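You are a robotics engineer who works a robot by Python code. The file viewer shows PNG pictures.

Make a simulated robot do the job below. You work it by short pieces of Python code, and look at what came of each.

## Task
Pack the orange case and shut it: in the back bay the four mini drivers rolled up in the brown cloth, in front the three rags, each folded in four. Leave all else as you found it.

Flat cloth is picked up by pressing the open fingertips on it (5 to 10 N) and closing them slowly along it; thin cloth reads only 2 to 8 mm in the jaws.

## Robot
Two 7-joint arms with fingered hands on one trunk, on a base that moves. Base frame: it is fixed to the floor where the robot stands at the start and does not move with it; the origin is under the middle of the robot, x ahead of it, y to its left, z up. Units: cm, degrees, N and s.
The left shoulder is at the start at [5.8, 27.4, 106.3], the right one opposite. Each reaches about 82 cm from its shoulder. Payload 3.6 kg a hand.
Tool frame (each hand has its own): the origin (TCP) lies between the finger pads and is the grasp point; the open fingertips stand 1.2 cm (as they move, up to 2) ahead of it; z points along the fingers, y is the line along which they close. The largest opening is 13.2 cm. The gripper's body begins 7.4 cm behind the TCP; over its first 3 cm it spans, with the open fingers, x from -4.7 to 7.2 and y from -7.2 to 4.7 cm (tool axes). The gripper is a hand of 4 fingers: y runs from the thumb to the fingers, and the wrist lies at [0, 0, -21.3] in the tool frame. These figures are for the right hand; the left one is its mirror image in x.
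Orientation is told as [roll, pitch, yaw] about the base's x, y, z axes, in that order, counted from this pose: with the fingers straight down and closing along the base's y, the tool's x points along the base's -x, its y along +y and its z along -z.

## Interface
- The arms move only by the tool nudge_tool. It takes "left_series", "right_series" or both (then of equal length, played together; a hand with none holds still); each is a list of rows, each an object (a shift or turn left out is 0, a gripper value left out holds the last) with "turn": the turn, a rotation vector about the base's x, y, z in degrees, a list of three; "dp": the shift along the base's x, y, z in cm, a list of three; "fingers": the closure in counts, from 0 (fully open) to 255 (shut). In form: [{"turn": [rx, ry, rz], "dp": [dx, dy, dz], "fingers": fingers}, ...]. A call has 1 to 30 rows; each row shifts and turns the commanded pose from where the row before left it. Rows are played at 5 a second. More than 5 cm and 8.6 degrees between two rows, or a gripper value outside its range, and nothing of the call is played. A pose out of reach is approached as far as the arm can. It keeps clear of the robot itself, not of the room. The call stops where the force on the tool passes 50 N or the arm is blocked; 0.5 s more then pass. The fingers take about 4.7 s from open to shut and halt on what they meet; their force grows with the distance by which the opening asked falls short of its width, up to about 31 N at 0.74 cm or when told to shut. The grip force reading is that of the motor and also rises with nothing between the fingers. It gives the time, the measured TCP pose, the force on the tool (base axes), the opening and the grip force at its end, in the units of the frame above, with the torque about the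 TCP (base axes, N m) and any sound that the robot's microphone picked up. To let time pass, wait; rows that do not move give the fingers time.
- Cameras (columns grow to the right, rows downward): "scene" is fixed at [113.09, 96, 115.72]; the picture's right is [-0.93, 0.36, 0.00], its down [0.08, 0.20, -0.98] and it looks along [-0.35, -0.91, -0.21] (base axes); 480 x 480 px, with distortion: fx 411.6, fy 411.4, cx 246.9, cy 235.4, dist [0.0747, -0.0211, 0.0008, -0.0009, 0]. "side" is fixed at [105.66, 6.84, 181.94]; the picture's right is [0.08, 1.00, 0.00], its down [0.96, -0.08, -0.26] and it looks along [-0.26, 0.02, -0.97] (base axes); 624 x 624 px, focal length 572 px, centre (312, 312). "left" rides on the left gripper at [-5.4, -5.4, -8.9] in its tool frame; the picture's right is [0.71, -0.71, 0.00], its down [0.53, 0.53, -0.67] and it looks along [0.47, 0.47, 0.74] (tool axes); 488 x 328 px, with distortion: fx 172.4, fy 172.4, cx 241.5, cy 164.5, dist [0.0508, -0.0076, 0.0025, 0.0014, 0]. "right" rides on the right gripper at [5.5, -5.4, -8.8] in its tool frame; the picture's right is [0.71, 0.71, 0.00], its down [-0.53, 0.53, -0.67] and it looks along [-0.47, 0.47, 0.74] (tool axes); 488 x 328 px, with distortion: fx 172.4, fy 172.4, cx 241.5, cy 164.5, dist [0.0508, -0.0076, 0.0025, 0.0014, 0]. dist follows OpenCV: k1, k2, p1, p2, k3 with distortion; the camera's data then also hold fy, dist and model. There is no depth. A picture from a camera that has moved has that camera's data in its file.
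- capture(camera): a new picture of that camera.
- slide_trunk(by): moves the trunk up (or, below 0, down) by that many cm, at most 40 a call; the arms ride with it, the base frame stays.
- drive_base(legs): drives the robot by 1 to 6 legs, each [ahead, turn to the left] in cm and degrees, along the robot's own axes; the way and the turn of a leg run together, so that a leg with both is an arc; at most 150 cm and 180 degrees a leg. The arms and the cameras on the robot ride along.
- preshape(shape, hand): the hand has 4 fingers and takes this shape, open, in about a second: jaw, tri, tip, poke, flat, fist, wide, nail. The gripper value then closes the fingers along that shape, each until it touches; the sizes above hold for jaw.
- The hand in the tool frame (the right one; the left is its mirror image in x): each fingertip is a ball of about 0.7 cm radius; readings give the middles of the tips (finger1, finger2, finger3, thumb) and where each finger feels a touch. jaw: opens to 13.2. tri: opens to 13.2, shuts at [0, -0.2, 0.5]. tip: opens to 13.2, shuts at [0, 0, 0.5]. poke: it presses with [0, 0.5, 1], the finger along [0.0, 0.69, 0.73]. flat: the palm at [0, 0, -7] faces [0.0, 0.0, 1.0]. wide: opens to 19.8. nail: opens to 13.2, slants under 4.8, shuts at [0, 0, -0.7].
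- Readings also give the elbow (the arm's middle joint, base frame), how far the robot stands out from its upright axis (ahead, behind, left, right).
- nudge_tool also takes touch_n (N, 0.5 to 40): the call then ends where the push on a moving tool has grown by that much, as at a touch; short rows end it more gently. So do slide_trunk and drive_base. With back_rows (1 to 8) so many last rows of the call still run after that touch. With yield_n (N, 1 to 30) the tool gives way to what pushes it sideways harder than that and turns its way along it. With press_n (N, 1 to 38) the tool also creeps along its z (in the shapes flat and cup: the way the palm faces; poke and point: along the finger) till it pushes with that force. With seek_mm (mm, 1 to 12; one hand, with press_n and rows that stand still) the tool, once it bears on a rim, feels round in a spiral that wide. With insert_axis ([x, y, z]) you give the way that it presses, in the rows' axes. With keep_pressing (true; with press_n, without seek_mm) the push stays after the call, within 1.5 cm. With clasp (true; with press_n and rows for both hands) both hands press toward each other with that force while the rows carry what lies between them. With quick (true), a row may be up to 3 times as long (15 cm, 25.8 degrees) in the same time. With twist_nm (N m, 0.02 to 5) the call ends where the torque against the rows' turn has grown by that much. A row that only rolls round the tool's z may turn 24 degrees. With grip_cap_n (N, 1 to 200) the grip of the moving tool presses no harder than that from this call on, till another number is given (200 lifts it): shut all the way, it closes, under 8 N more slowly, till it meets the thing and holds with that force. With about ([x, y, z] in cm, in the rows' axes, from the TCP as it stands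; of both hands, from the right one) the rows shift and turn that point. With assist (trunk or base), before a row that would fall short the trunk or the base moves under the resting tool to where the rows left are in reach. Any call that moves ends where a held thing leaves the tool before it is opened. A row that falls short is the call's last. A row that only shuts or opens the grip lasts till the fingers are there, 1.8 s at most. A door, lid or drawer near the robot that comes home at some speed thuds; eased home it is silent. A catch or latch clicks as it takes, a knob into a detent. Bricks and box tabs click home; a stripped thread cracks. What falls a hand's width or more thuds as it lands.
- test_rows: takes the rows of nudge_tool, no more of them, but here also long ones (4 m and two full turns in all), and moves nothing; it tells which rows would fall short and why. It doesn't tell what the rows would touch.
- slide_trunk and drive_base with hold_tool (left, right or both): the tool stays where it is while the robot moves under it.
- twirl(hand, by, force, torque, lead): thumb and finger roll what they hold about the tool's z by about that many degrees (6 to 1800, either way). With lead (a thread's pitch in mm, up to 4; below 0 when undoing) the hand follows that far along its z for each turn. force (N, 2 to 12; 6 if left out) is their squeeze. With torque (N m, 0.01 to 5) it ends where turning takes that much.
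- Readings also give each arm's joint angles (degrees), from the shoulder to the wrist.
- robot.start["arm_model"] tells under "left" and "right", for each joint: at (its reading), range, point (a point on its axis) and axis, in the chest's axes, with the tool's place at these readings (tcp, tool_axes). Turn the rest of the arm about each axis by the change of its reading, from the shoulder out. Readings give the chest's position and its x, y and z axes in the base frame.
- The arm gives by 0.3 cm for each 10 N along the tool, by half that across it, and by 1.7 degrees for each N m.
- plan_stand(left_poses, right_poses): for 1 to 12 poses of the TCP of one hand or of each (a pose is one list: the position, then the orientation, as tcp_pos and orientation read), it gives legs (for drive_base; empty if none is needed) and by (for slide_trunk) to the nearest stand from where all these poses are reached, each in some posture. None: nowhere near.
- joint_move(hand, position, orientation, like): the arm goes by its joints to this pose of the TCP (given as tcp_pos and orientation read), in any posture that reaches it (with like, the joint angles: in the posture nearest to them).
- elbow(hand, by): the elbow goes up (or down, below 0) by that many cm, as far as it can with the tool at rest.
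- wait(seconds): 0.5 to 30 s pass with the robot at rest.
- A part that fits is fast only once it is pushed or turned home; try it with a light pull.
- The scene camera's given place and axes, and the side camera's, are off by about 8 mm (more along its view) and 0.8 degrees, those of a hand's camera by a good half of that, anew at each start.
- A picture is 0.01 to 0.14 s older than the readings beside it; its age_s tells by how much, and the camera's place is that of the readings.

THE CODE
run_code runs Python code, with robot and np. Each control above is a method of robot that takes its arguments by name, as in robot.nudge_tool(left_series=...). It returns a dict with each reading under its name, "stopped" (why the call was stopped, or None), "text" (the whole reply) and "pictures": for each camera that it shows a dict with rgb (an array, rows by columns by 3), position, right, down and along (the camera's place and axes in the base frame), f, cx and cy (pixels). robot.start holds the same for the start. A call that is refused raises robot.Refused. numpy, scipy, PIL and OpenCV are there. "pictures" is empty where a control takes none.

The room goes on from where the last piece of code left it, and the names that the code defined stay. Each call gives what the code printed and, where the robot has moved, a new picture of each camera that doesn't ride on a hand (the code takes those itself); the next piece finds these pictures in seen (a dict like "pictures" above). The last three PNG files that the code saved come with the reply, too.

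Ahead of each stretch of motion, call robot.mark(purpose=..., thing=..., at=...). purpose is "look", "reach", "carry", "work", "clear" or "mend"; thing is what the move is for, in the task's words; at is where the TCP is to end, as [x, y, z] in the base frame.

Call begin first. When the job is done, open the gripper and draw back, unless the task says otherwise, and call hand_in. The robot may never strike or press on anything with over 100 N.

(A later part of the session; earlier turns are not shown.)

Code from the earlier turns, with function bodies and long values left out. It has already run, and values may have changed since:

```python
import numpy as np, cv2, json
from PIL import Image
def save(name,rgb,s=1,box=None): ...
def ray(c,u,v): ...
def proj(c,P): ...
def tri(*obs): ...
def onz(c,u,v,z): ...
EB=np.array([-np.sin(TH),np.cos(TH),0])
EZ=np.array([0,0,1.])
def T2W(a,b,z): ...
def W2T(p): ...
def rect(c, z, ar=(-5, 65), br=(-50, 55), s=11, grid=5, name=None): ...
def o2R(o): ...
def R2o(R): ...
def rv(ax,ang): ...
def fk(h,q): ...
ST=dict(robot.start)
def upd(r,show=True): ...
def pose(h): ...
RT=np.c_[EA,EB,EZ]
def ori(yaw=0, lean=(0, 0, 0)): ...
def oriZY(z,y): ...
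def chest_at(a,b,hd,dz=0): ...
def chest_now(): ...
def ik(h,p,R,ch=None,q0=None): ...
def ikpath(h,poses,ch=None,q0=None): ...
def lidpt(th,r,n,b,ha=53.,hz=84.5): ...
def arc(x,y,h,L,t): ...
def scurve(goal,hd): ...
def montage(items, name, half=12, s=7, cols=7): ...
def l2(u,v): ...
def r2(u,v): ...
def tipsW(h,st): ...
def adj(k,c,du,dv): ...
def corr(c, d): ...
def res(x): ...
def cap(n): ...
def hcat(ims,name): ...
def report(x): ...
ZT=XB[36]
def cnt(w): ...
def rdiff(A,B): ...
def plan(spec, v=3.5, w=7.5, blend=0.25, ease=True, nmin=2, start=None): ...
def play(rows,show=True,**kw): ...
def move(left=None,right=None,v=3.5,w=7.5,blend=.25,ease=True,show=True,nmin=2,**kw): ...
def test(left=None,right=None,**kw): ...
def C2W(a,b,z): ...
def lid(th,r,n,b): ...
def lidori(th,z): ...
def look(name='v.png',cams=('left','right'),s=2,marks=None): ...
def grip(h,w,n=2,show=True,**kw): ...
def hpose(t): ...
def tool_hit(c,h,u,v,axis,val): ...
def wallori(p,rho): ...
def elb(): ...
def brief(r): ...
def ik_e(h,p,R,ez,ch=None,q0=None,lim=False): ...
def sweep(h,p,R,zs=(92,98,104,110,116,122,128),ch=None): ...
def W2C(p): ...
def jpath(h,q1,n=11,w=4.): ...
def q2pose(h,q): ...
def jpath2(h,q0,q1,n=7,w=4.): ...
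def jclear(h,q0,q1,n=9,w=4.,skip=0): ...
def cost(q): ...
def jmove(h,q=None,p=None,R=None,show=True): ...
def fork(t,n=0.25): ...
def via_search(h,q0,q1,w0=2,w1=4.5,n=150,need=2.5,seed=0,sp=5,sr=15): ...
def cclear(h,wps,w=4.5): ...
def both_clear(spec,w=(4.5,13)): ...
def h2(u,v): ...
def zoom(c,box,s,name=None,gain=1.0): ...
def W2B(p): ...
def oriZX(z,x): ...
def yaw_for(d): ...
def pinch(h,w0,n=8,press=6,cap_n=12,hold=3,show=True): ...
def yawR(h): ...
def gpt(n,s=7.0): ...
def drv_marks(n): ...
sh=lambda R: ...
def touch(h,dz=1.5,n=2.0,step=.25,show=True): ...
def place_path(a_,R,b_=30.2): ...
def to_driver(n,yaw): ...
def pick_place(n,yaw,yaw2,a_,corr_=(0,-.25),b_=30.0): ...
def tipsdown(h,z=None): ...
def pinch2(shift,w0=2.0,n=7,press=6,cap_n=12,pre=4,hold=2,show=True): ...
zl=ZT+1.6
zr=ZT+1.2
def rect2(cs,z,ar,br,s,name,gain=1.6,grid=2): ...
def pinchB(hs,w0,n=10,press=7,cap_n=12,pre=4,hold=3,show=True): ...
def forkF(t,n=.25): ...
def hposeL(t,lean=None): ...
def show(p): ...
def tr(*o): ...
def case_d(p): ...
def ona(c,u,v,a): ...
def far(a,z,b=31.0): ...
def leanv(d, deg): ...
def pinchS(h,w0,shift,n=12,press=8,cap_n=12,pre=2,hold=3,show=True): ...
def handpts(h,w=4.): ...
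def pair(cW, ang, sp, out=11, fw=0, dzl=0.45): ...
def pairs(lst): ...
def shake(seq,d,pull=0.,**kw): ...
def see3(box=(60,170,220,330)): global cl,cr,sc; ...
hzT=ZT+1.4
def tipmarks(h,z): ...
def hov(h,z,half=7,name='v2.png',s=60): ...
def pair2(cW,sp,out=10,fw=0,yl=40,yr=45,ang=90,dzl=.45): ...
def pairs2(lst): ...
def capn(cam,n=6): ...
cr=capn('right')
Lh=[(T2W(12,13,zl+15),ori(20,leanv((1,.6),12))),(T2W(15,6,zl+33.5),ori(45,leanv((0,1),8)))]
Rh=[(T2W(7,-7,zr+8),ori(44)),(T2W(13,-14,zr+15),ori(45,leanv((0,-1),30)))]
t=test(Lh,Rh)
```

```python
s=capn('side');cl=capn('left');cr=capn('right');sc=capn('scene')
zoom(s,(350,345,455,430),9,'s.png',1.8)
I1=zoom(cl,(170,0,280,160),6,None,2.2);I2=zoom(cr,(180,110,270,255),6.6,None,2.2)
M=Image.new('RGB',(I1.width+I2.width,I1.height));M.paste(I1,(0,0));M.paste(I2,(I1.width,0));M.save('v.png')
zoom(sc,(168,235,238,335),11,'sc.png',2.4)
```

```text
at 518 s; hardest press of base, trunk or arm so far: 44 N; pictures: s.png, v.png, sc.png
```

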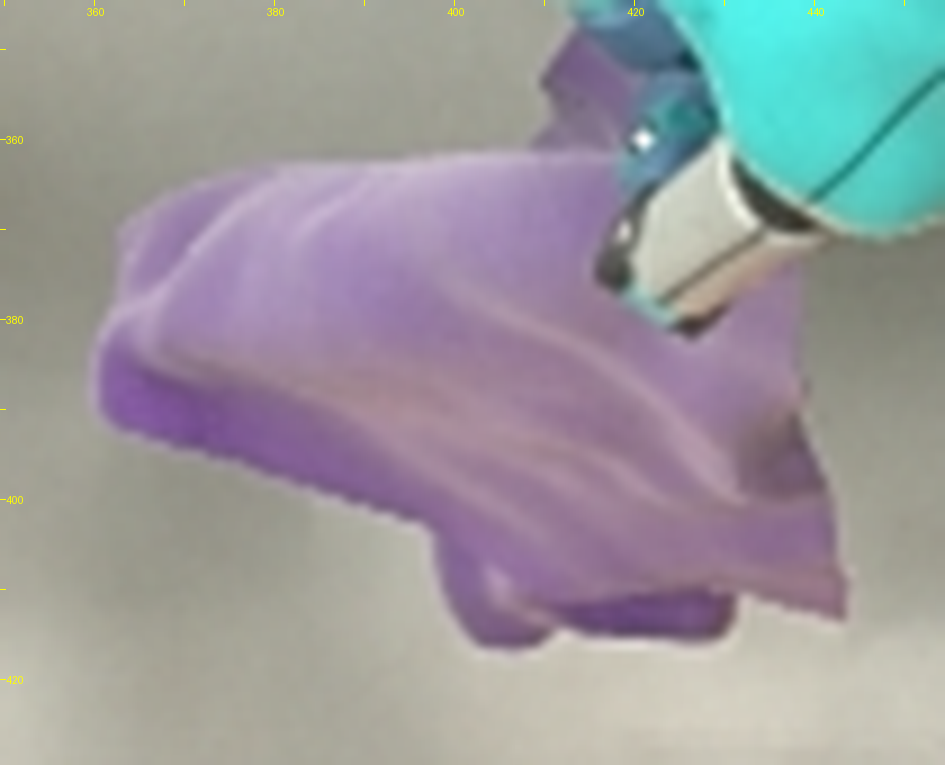

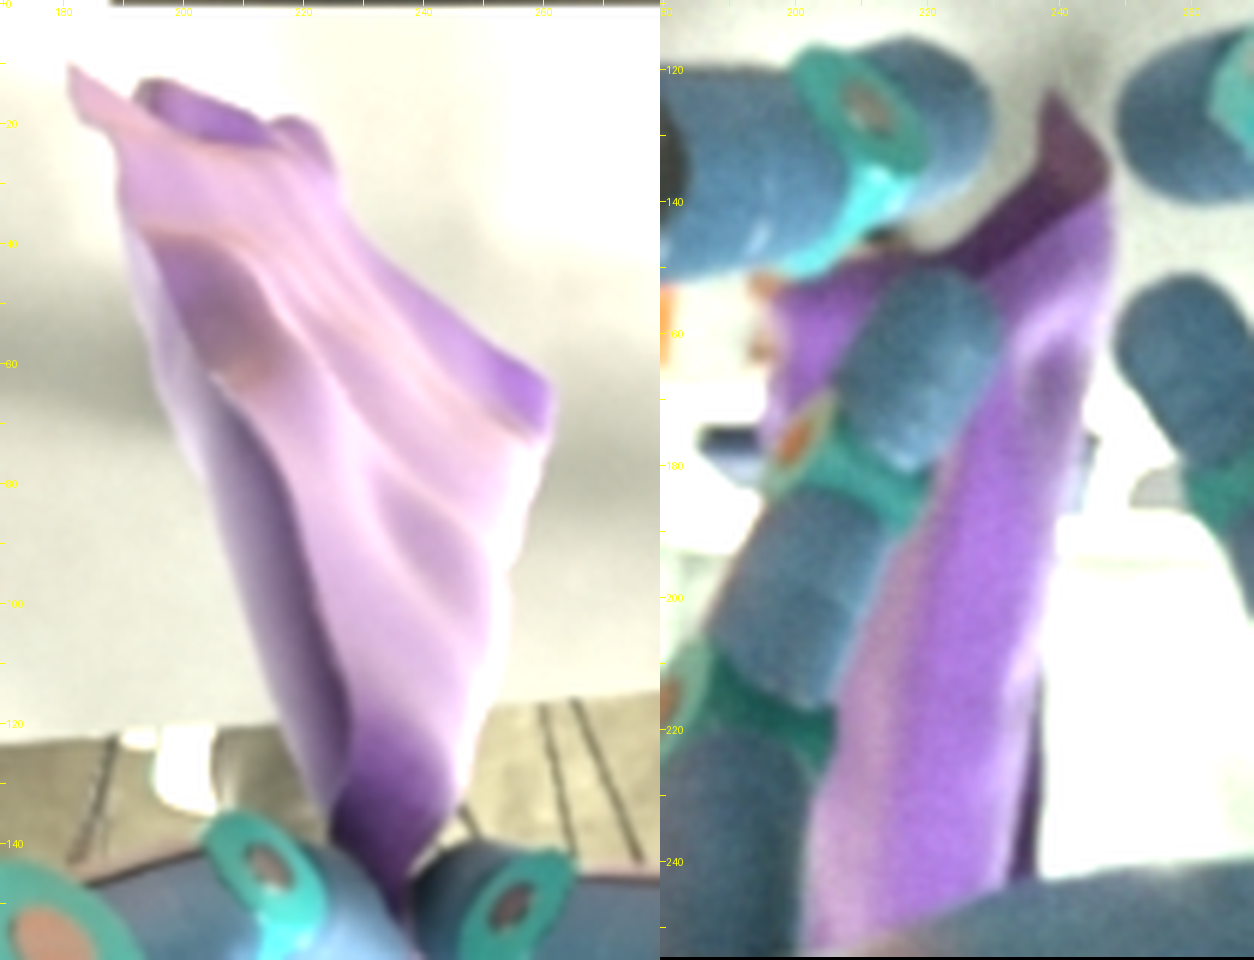

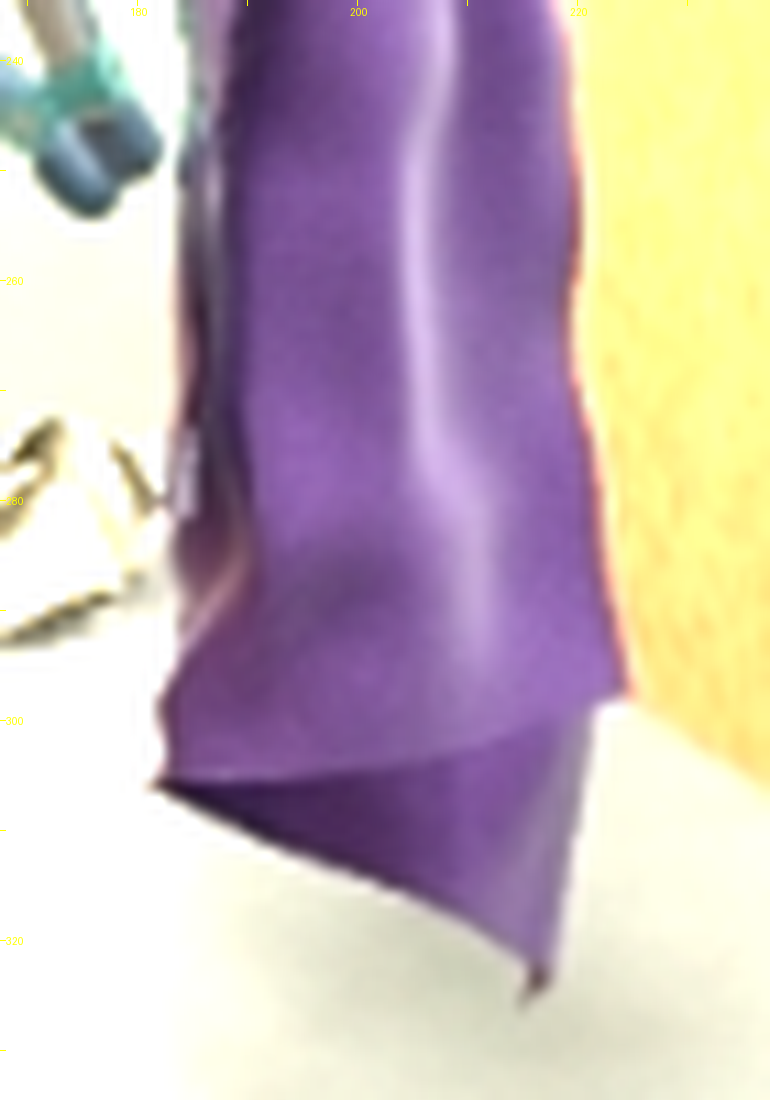

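```python
for nm,o in [('A',((s,443,413),(cl,181,10),(sc,184,281))),('B',((s,409.5,353),(sc,224,297))),('B2',((s,414,348),(sc,224,297))),('tip',((cr,239,123),(sc,215,326))),('fold',((s,430,413),(sc,181,305),(cl,193,14))),('r lobe',((s,361,388),(cl,261,66))),('r lobe2',((s,363,370),(cr,248,137)))]:
    p=tr(*o);print(nm,W2T(p).round(1),[(proj(c_,p)[0]-[u,v]).round(1) for c_,u,v in o])
print(W2T(pose('left')[0]))
o,d=ray(sc,224,297)
for bb in (10,8,6,4,2):
    t=(bb-W2T(o)[1])/(d@EB);p=o+t*d
    print(W2T(p).round(1),'right',proj(cr,p)[0].round(0),'side',proj(s,p)[0].round(0),'left',proj(cl,p)[0].round(0),'dist %.1f'%np.linalg.norm(p-pose('left')[0]+.8*EZ))
```

```text
A [22.1 10.  93.8] [array([ 1.9, -0.5]), array([2.5, 1.4]), array([-0.6,  0.3])]
B [12.2  8.1 88.7] [array([-0.8,  6.1]), array([ 5.1, -1.3])]
B2 [12.1  8.8 89.1] [array([-1.2,  8.9]), array([ 7.5, -2. ])]
tip [13.3  3.7 81.1] [array([0.3, 0.2]), array([-0.3,  0.2])]
fold [21.8  9.  89.1] [array([1.6, 2. ]), array([ 2.6, -0.2]), array([ 2.3, -0.6])]
r lobe [15.  -0.8 88.5] [array([-0. ,  0.6]), array([-0.2,  0.6])]
r lobe2 [11.8  0.8 85.4] [array([0.1, 0.3]), array([0.4, 0. ])]
[ 15.05238275   6.02517829 112.92      ]
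[14.3 10.  89.5] right [234. 175.] side [424. 368.] left [198.  76.] dist 23.0
[13.3  8.  88.6] right [239. 169.] side [410. 366.] left [211.  80.] dist 23.6
[12.3  6.  87.8] right [244. 162.] side [396. 363.] left [223.  84.] dist 24.5
[11.3  4.  87. ] right [250. 154.] side [382. 361.] left [233.  88.] dist 25.5
[10.3  2.  86.2] right [257. 145.] side [368. 359.] left [243.  91.] dist 26.7
at 518 s; hardest press of base, trunk or arm so far: 44 N; pictures: none, as the robot has not moved
```

```python
pl=W2T(pose('left')[0]);Bo=np.array([13.4-pl[0],8.2-pl[1]])
def rot2(v,deg):
    t=np.radians(deg);return np.array([v[0]*np.cos(t)-v[1]*np.sin(t),v[0]*np.sin(t)+v[1]*np.cos(t)])
Lp=np.array([18.,4.,113.]);Bn=Lp[:2]+rot2(Bo,70);print(Bn)
dv=rot2([1,0],74)
Lh=[(T2W(*Lp),ori(115,leanv((0,1),8)))]
Rh=[(T2W(*(Bn-5*dv),91.8),ori(29,leanv(-dv,68)),4.4)]
both_clear({'left':Lh,'right':Rh},(1.7,4.4));t=test(Lh,Rh)
if 'every row is in reach' in t['text']:
    robot.mark(purpose='reach',thing='purple rag',at=T2W(*(Bn+1.3*dv),90.8).tolist())
    r=move(Lh,Rh,v=2.5,w=6.5)
    c=look('v.png',('left','right'),2)
    sc=cap('scene');zoom(sc,(130,160,290,360),5.5,'sc.png',1.8)
```

```text
[15.39118791  3.19110095]
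min hands, caseL, caseR, tableL, tableR [16.7 26.5 11.2 33.7  7.9]
12 rows: every row is in reach
left fingertips at the last pose, as now bent (base frame): [[95.7, 21.9, 112.7], [95.5, 20.8, 112.7], [96.7, 20.4, 112.7], [97.0, 21.8, 112.7]]
right fingertips at the last pose, as now bent (base frame): [[91.8, 15.3, 90.5], [92.0, 16.3, 92.8], [94.5, 16.0, 92.8], [94.4, 15.0, 90.5]]
t=521.0 stopped=None
 l: T[17.97, 4.04, 113.01] o[3.2, 7.3, 124.4] F[0.5, 0.1, 0.5] open 1.43 g 12.0 q[151, 50, -122, 115, -33, 56, 102]
 r: T[14.03, -1.56, 91.81] o[60.4, -40.9, 13.7] F[-0.3, -0.5, 0.4] open 4.42 g 0.1 q[36, 39, -53, 122, 79, -38, -73]
elbows [ 10.3  32.9 144.8] [ -9.  -43.1  95.5]
at 523 s; hardest press of base, trunk or arm so far: 44 N; pictures: scene, side, v.png, sc.png
```

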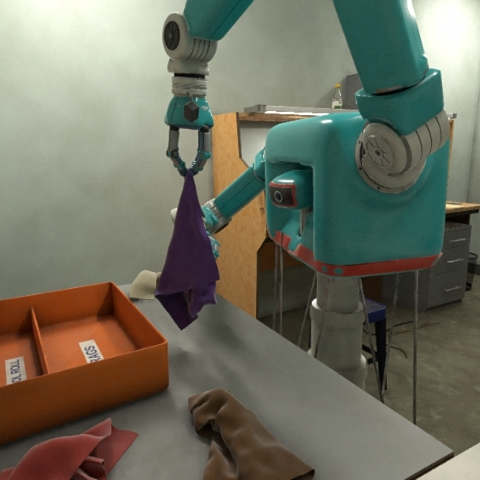

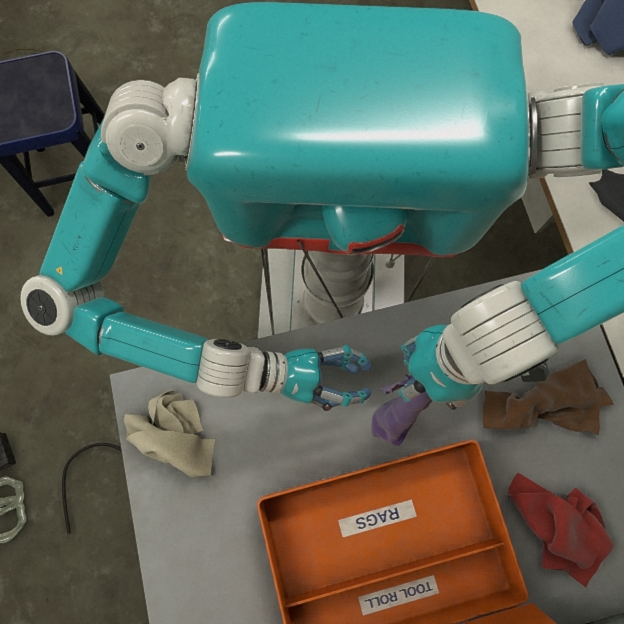

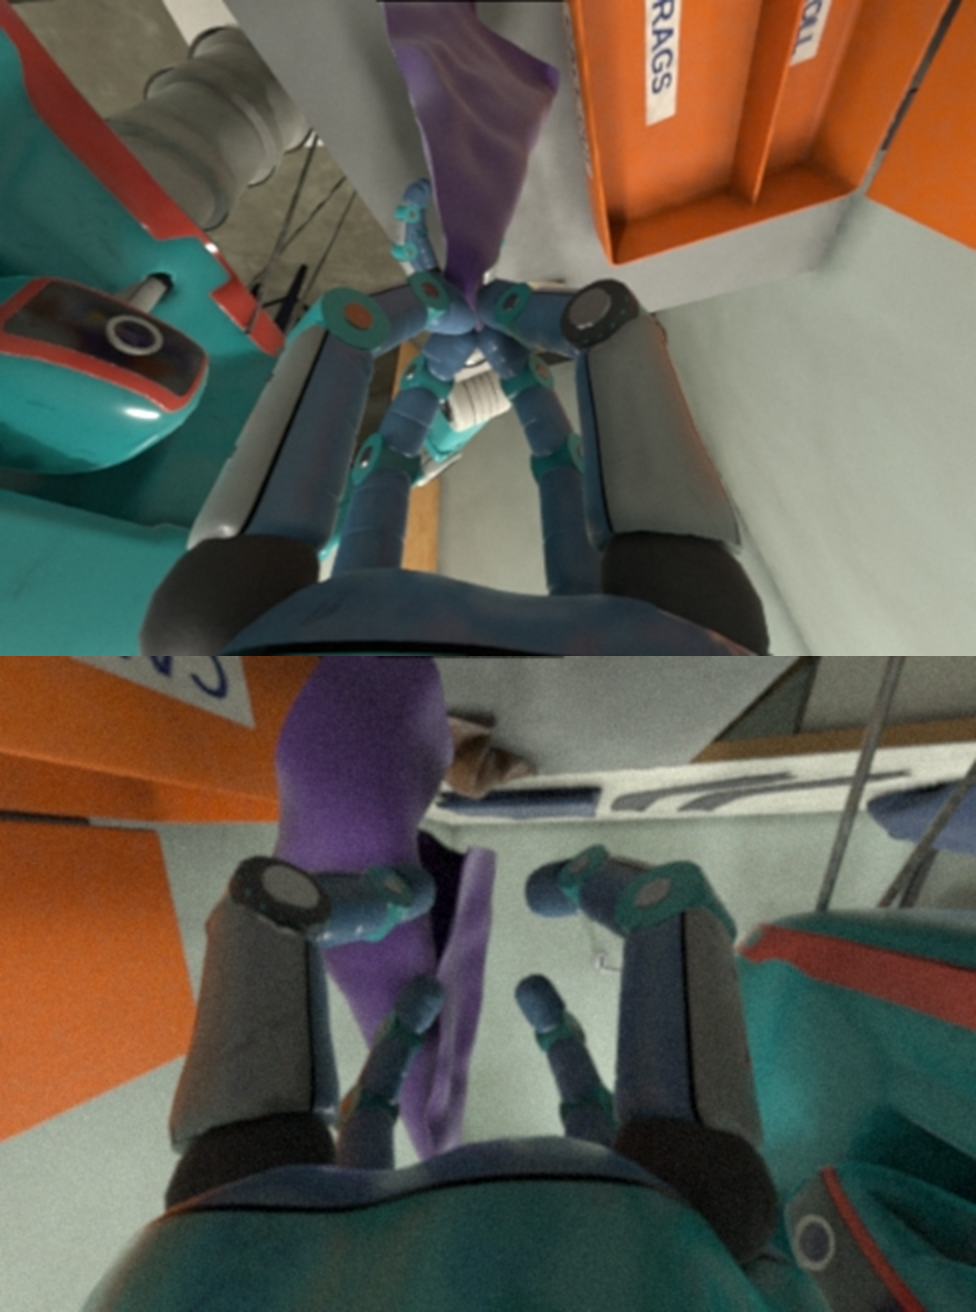

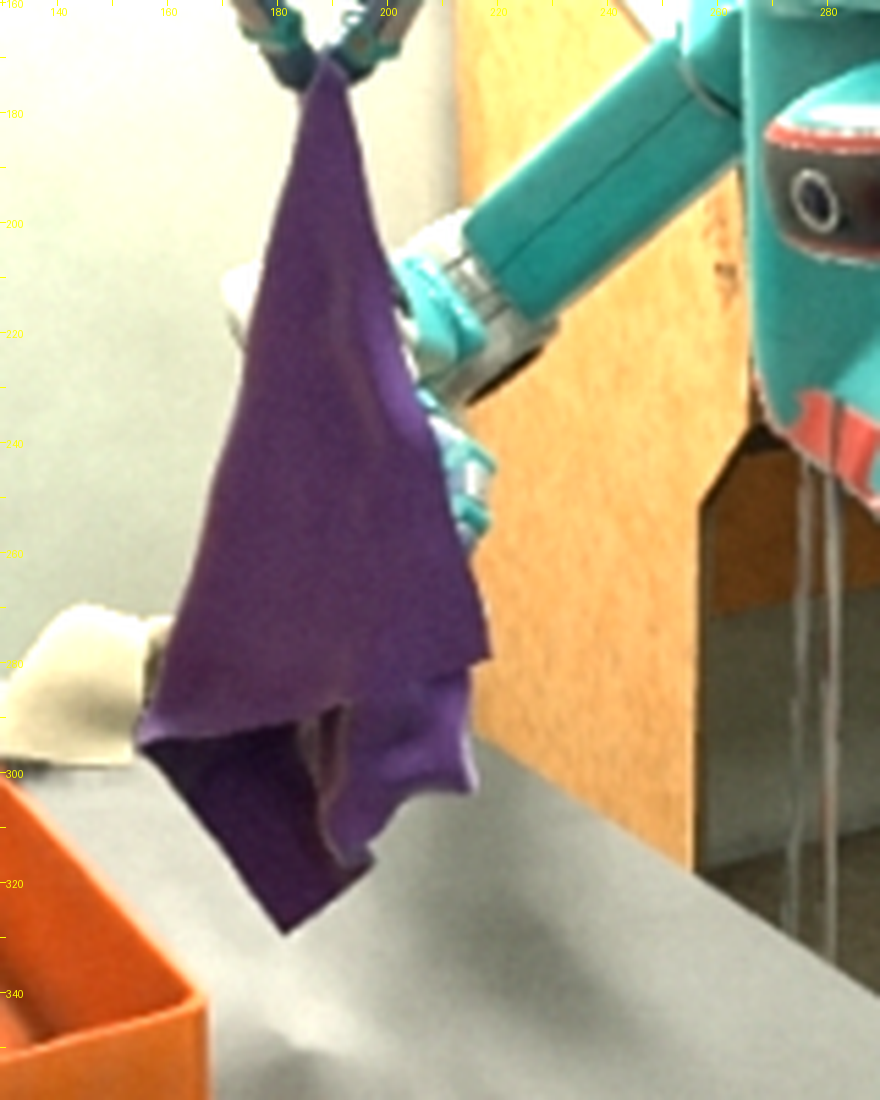

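```python
s=capn('side');cr=capn('right');sc=capn('scene');cl=capn('left')
zoom(cr,(180,60,300,255),6,'v.png',2.6)
zoom(s,(335,340,455,455),8,'s.png',2.0)
zoom(sc,(170,250,235,335),12,'sc.png',2.8)
```

```text
at 523 s; hardest press of base, trunk or arm so far: 44 N; pictures: v.png, s.png, sc.png
```

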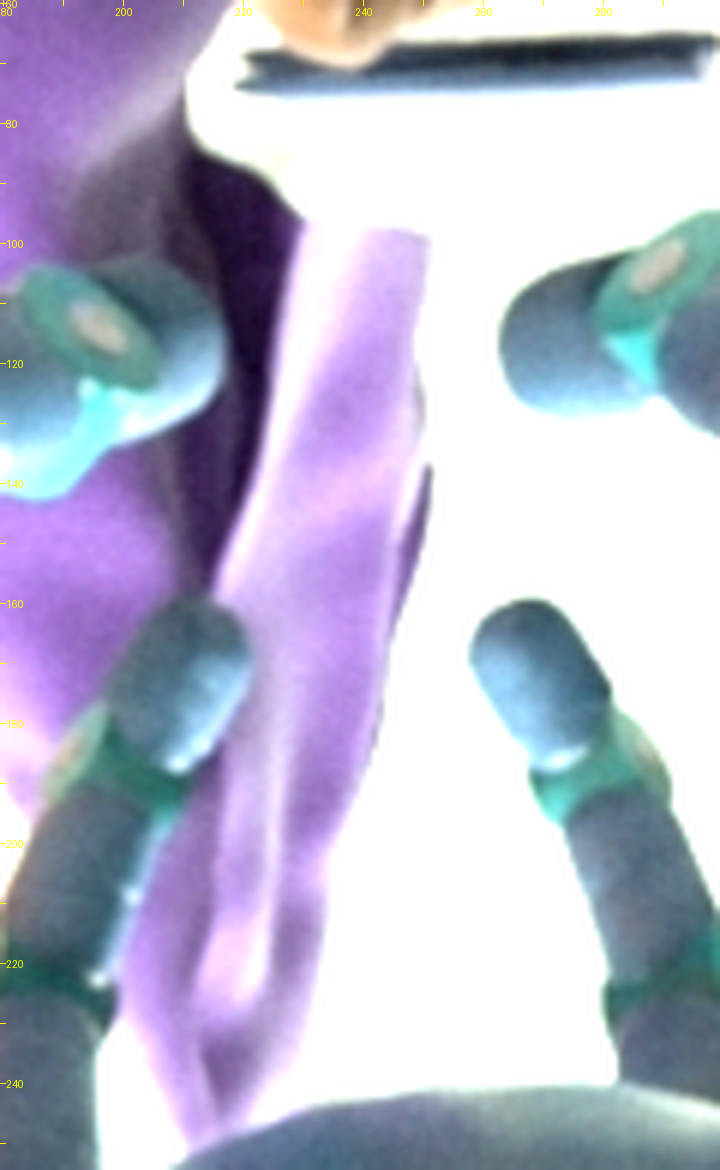

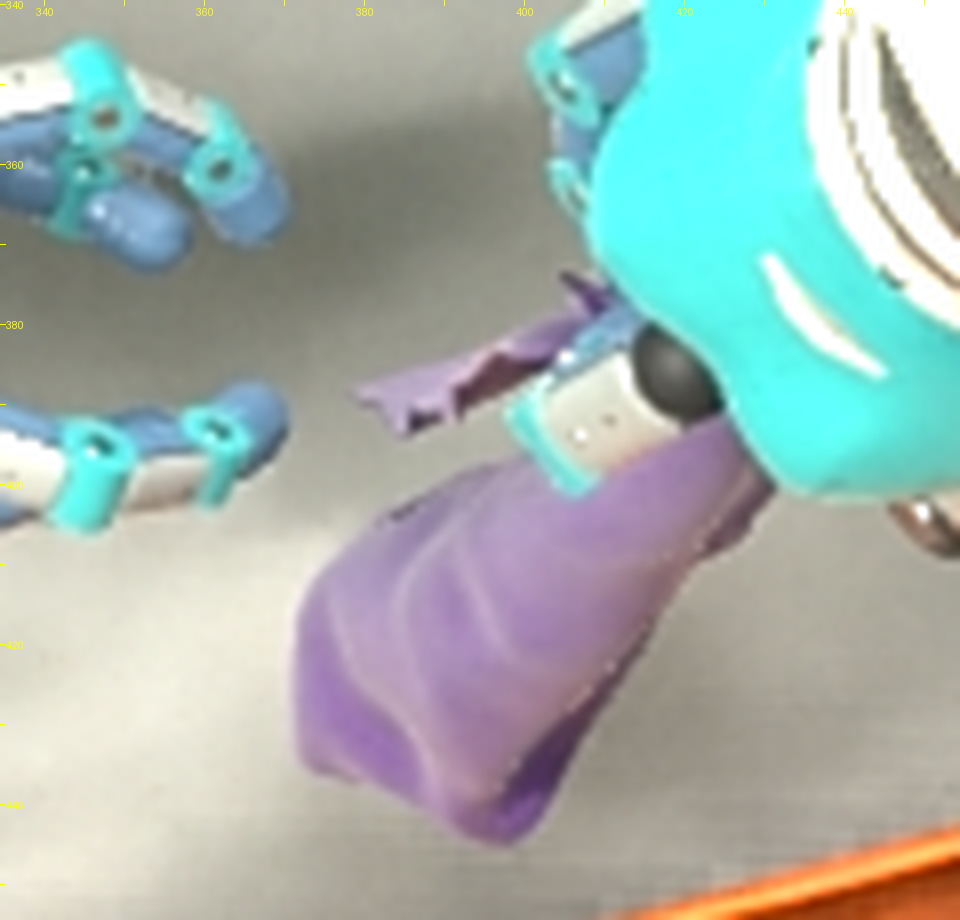

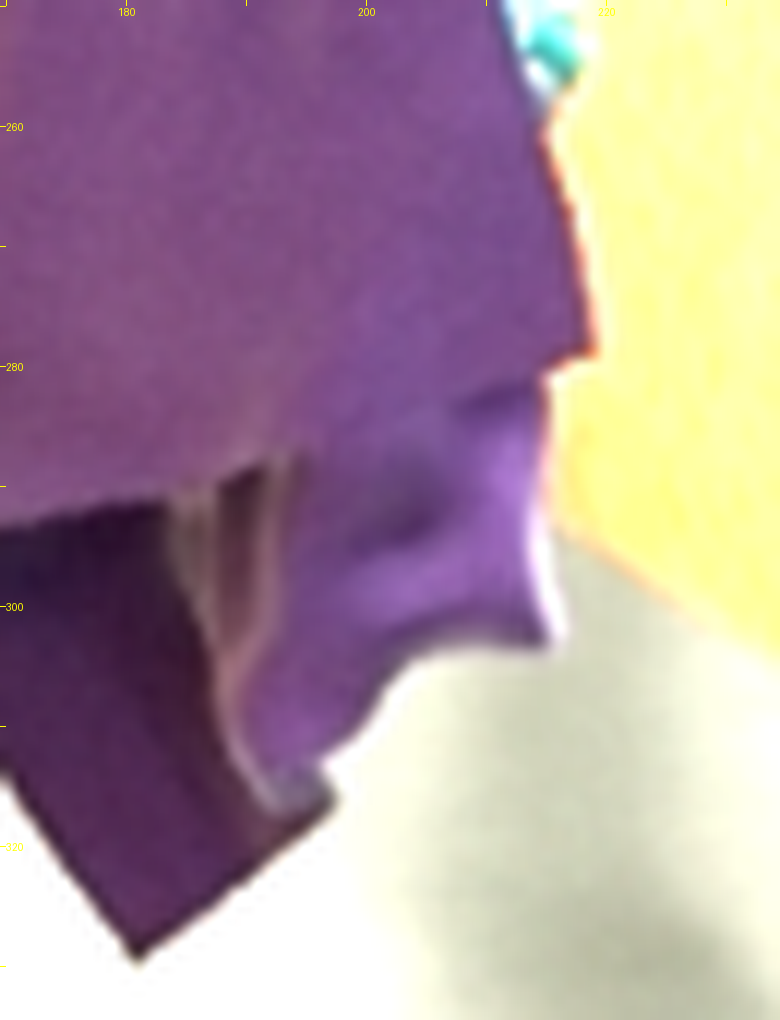

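```python
for nm,o in [('a',((s,385,393.5),(cr,230,96))),('b',((s,379,389),(cr,230,96))),('c',((s,379,389),(cr,251,99))),('d',((s,385,393.5),(cr,251,99))),('e',((sc,216,303),(cr,251,99))),('A',((sc,219,279),(cr,251,137))),('f',((s,391,392),(cr,222,140)))]:
    p=tr(*o);print(nm,W2T(p).round(1),[(proj(c_,p)[0]-[u,v]).round(1) for c_,u,v in o],'scene',proj(sc,p)[0].round(0),'side',proj(s,p)[0].round(0),'d %.1f'%np.linalg.norm(p-pose('left')[0]+.8*EZ))
print([(W2T(q).round(1),proj(s,q)[0].round(0),proj(cr,q)[0].round(0)) for q in tipsW('right',ST)])
```

```text
a [16.5  2.9 88.1] [array([ 0.1, -1.4]), array([-2.5, -0.4])] scene [198. 295.] side [385. 392.] d 24.1
b [15.8  2.1 88.2] [array([-0. ,  0.6]), array([1.2, 0.2])] scene [199. 292.] side [379. 390.] d 24.2
c [15.   2.3 88.3] [array([-0.1, -4.7]), array([-9.3, -1.3])] scene [203. 292.] side [379. 384.] d 24.1
d [15.6  3.1 88.3] [array([-0.2, -7. ]), array([-13. ,  -1.8])] scene [202. 293.] side [385. 387.] d 24.1
e [15.8  9.5 88.4] [array([-0.4,  0.3]), array([0.7, 0.4])] scene [216. 303.] side [423. 378.] d 24.5
A [16.1 11.6 93.5] [array([-0.5,  1.1]), array([0.6, 1.3])] scene [219. 280.] side [443. 372.] d 20.3
f [17.1  3.2 92.1] [array([-0.1,  0.6]), array([1. , 0.1])] scene [195. 276.] side [391. 393.] d 20.2
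[(array([11.9, -1.3, 89.7]), array([354., 370.]), array([276., 122.])), (array([12.5,  0.1, 93.4]), array([365., 367.]), array([266., 169.])), (array([16.3, -0.9, 93.4]), array([365., 393.]), array([214., 170.])), (array([15.9, -2.4, 89.7]), array([353., 395.]), array([207., 122.]))]
at 523 s; hardest press of base, trunk or arm so far: 44 N; pictures: none, as the robot has not moved
```

```python
dv=rot2([1,0],80);Rr=ori(35,leanv(-dv,68))
Rh=[(T2W(15.8,-0.3,90.9),Rr,3.8),(T2W(16.3,3.45,90.5),Rr,3.8)]
t=test(None,Rh)
r=move(None,Rh,v=1.3,w=4)
cr=capn('right',3);s=capn('side',3)
zoom(cr,(170,40,310,240),5.5,'v.png',2.0)
zoom(s,(335,340,455,455),8,'s.png',2.0)
```

```text
4 rows: every row is in reach
right fingertips at the last pose, as now bent (base frame): [[92.5, 20.2, 88.4], [92.6, 21.7, 92.1], [96.6, 21.6, 92.2], [96.6, 20.1, 88.4]]
t=525.2 stopped=None
 l: T[17.95, 4.01, 113.06] o[3.2, 7.3, 124.2] F[0.6, 0.1, 0.6] open 1.43 g 11.9 q[151, 50, -122, 115, -33, 56, 102]
 r: T[16.22, 3.46, 90.42] o[60.0, -41.1, 19.7] F[-0.1, -0.6, 0.4] open 3.77 g 0.1 q[42, 30, -57, 110, 84, -40, -81]
elbows [ 10.2  32.9 144.9] [ -4.6 -38.9  94.9]
at 527 s; hardest press of base, trunk or arm so far: 44 N; pictures: scene, side, v.png, s.png
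```

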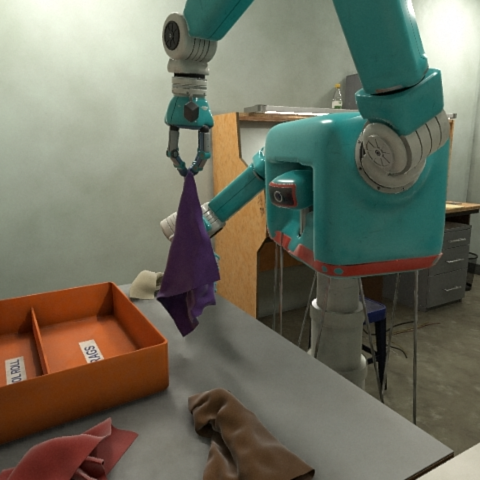

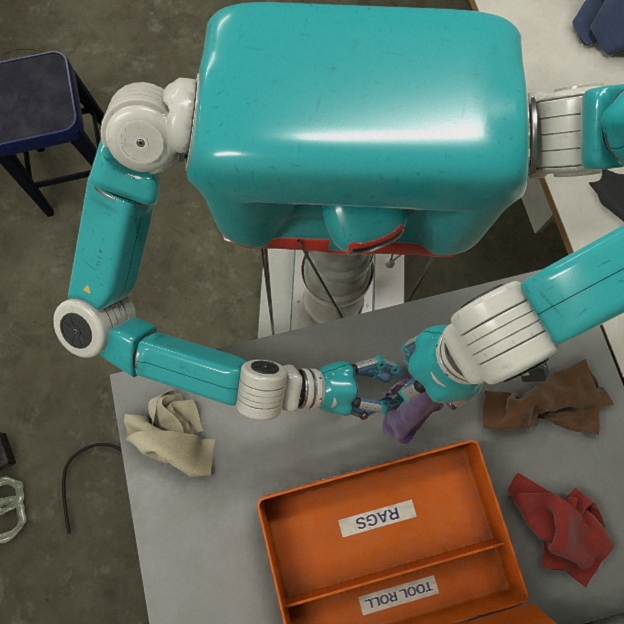

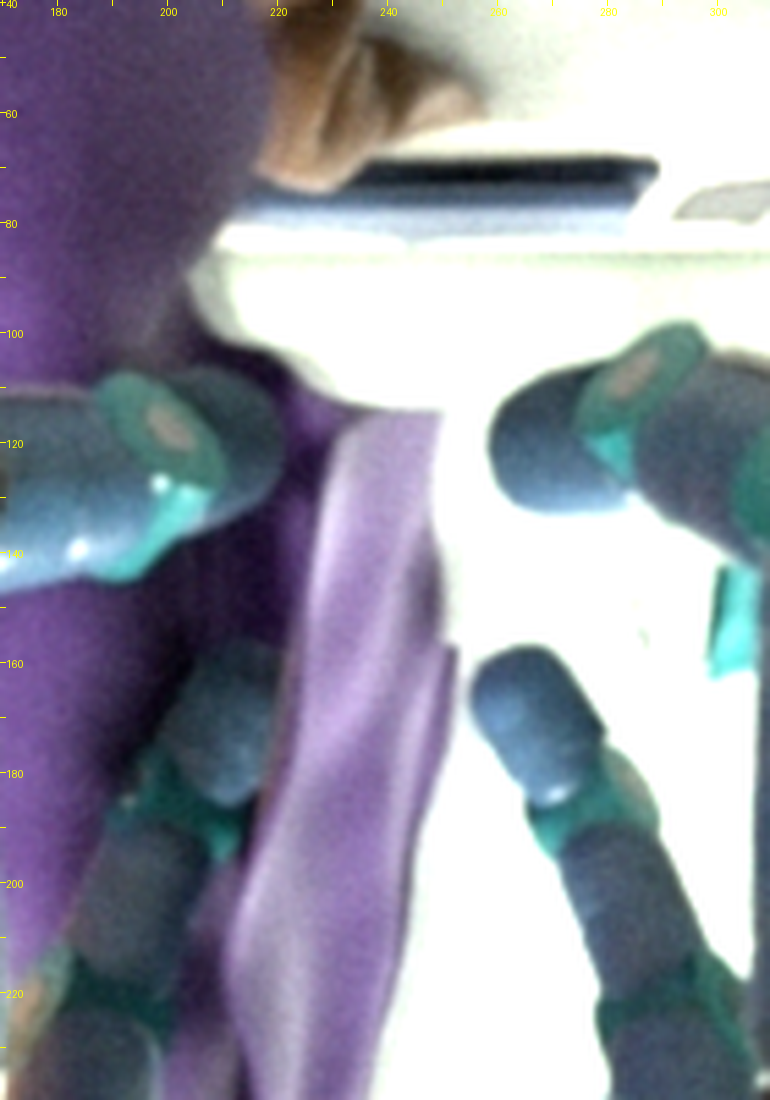

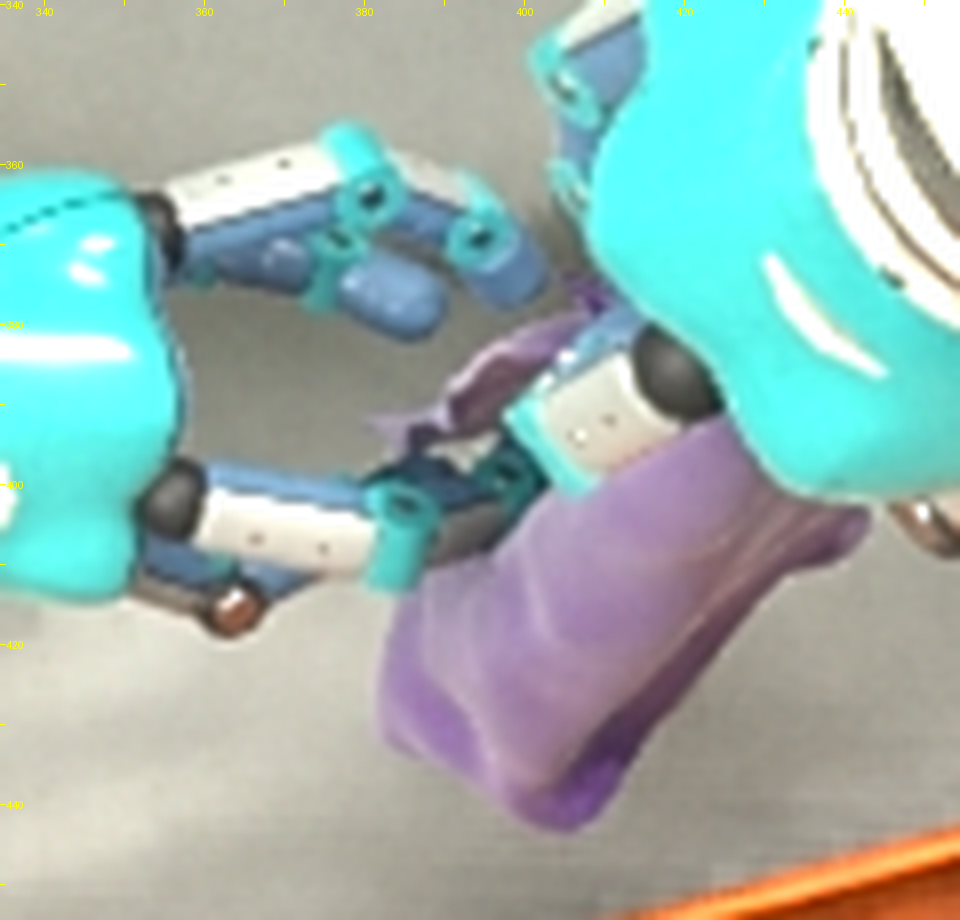

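```python
d3=RT@np.r_[dv,0]
rows=[{'dp':(d3*.3-EZ*.15).tolist()},{'dp':(d3*.3-EZ*.15).tolist(),'fingers':cnt(2.6)},{'fingers':255},{'dp':[0,0,0]},{'dp':[0,0,0]},{'dp':[0,0,0]}]
r=upd(robot.nudge_tool(right_series=rows,grip_cap_n=12))
cr=capn('right',3);s=capn('side',3)
zoom(cr,(170,40,310,240),5.5,'v.png',2.0)
zoom(s,(335,340,455,455),8,'s.png',2.0)
```

```text
t=529.9 stopped=None
 l: T[17.95, 4.01, 113.05] o[3.2, 7.3, 124.2] F[0.5, 0.3, 0.0] open 1.43 g 12.0 q[151, 50, -122, 115, -33, 56, 102]
 r: T[16.35, 4.02, 90.16] o[60.0, -41.1, 19.7] F[-0.1, -0.6, 0.9] open 0.0 g 12.0 q[42, 29, -57, 110, 83, -40, -81]
  left_mean force: [0.52, 0.29, 0.16]
  right_mean force: [-0.17, -0.62, 0.91]
elbows [ 10.2  32.9 144.8] [ -4.4 -38.4  94.7]
at 530 s; hardest press of base, trunk or arm so far: 44 N; pictures: scene, side, v.png, s.png
```

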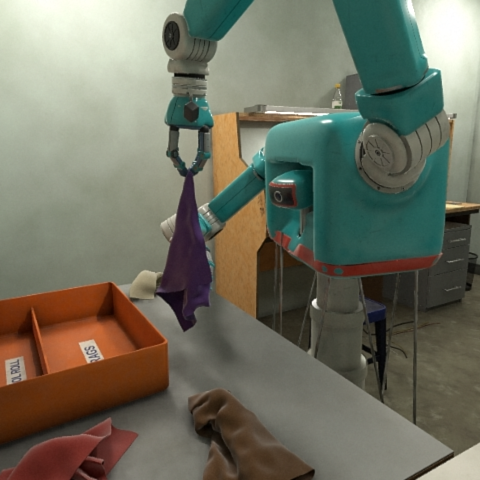

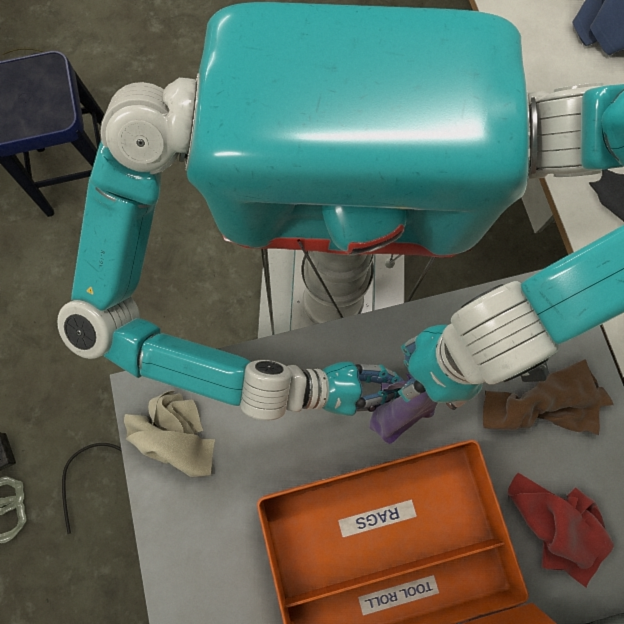

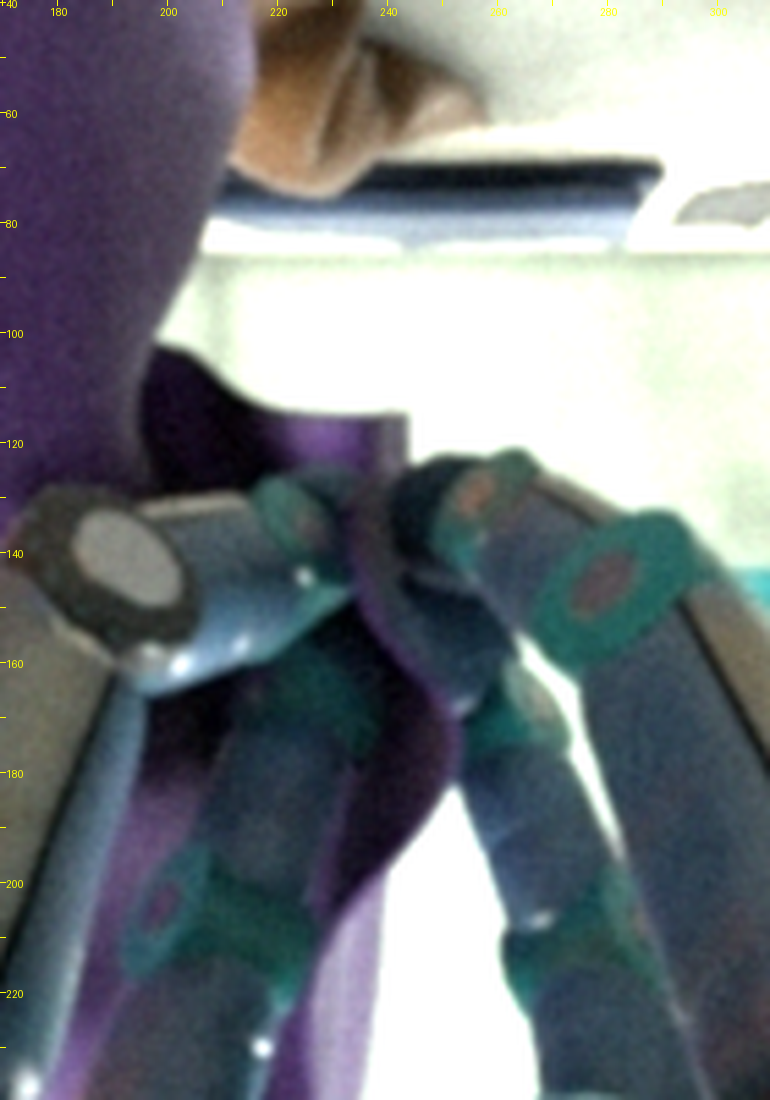

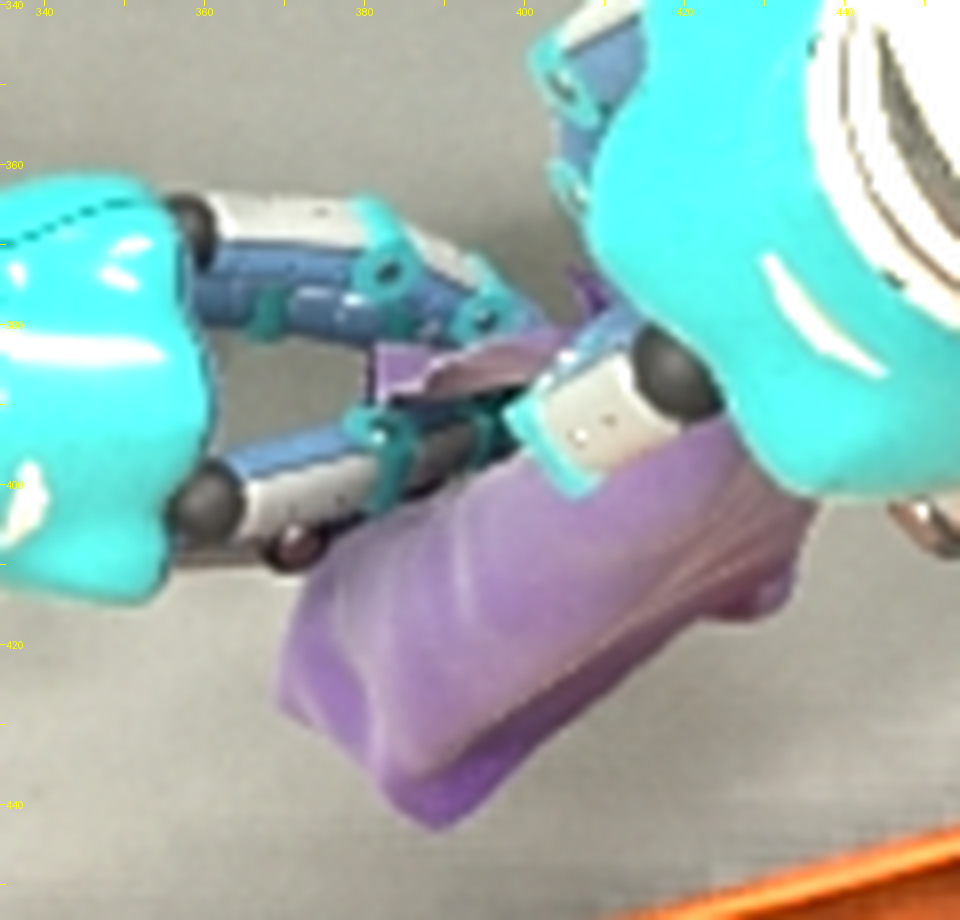

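```python
Lh=[(T2W(15.5,4.5,109.5),ori(95,leanv((0,1),6))),(T2W(12,4.0,106.5),ori(70,leanv((.5,1),6))),(T2W(8,3.0,hzT+26.7),ori(45,leanv((1,.3),10)))]
Rh=[(T2W(14.5,-6,92.5),ori(38,leanv((-.1,-1),52))),(T2W(12,-14,98),ori(42,leanv((0,-1),30))),(T2W(8,-17.7,hzT+26.3),ori(45,leanv((1,-1),12)))]
print([round(np.linalg.norm(l[0]-r_[0]),1) for l,r_ in zip(Lh,Rh)])
both_clear({'left':Lh,'right':Rh},(1.5,1));t=test(Lh,Rh)
if 'every row is in reach' in t['text']:
    robot.mark(purpose='work',thing='purple rag',at=Rh[-1][0].tolist())
    r=move(Lh,Rh,v=2.5,w=6.5)
    c=look('v.png',('left','right'),2)
    sc=cap('scene');zoom(sc,(140,170,300,360),5.5,'sc.png',1.8)
```

```text
[np.float64(20.0), np.float64(19.9), np.float64(20.7)]
min hands, caseL, caseR, tableL, tableR [13.3 23.4  8.8 26.7  6.7]
12 rows: every row is in reach
left fingertips at the last pose, as now bent (base frame): [[86.8, 19.3, 105.6], [85.7, 19.2, 105.7], [85.8, 17.9, 105.7], [87.2, 18.1, 105.5]]
right fingertips at the last pose, as now bent (base frame): [[89.1, -2.4, 104.8], [89.0, -1.2, 105.1], [89.8, -1.3, 104.7], [90.2, -2.1, 104.8]]
t=533.7 stopped=None
 l: T[8.04, 3.0, 105.95] o[4.8, 8.7, 54.3] F[0.4, 0.3, 1.1] open 1.4 g 11.8 q[135, 45, -102, 125, -43, 55, 55]
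 r: T[8.01, -17.72, 105.56] o[12.3, 0.2, 54.0] F[0.3, 0.1, 0.0] open 0.0 g 12.1 q[83, 55, -53, 123, 114, -98, -62]
elbows [ 16.2  29.4 140.1] [ -0.8 -46.2 119.4]
at 535 s; hardest press of base, trunk or arm so far: 44 N; pictures: scene, side, v.png, sc.png
```

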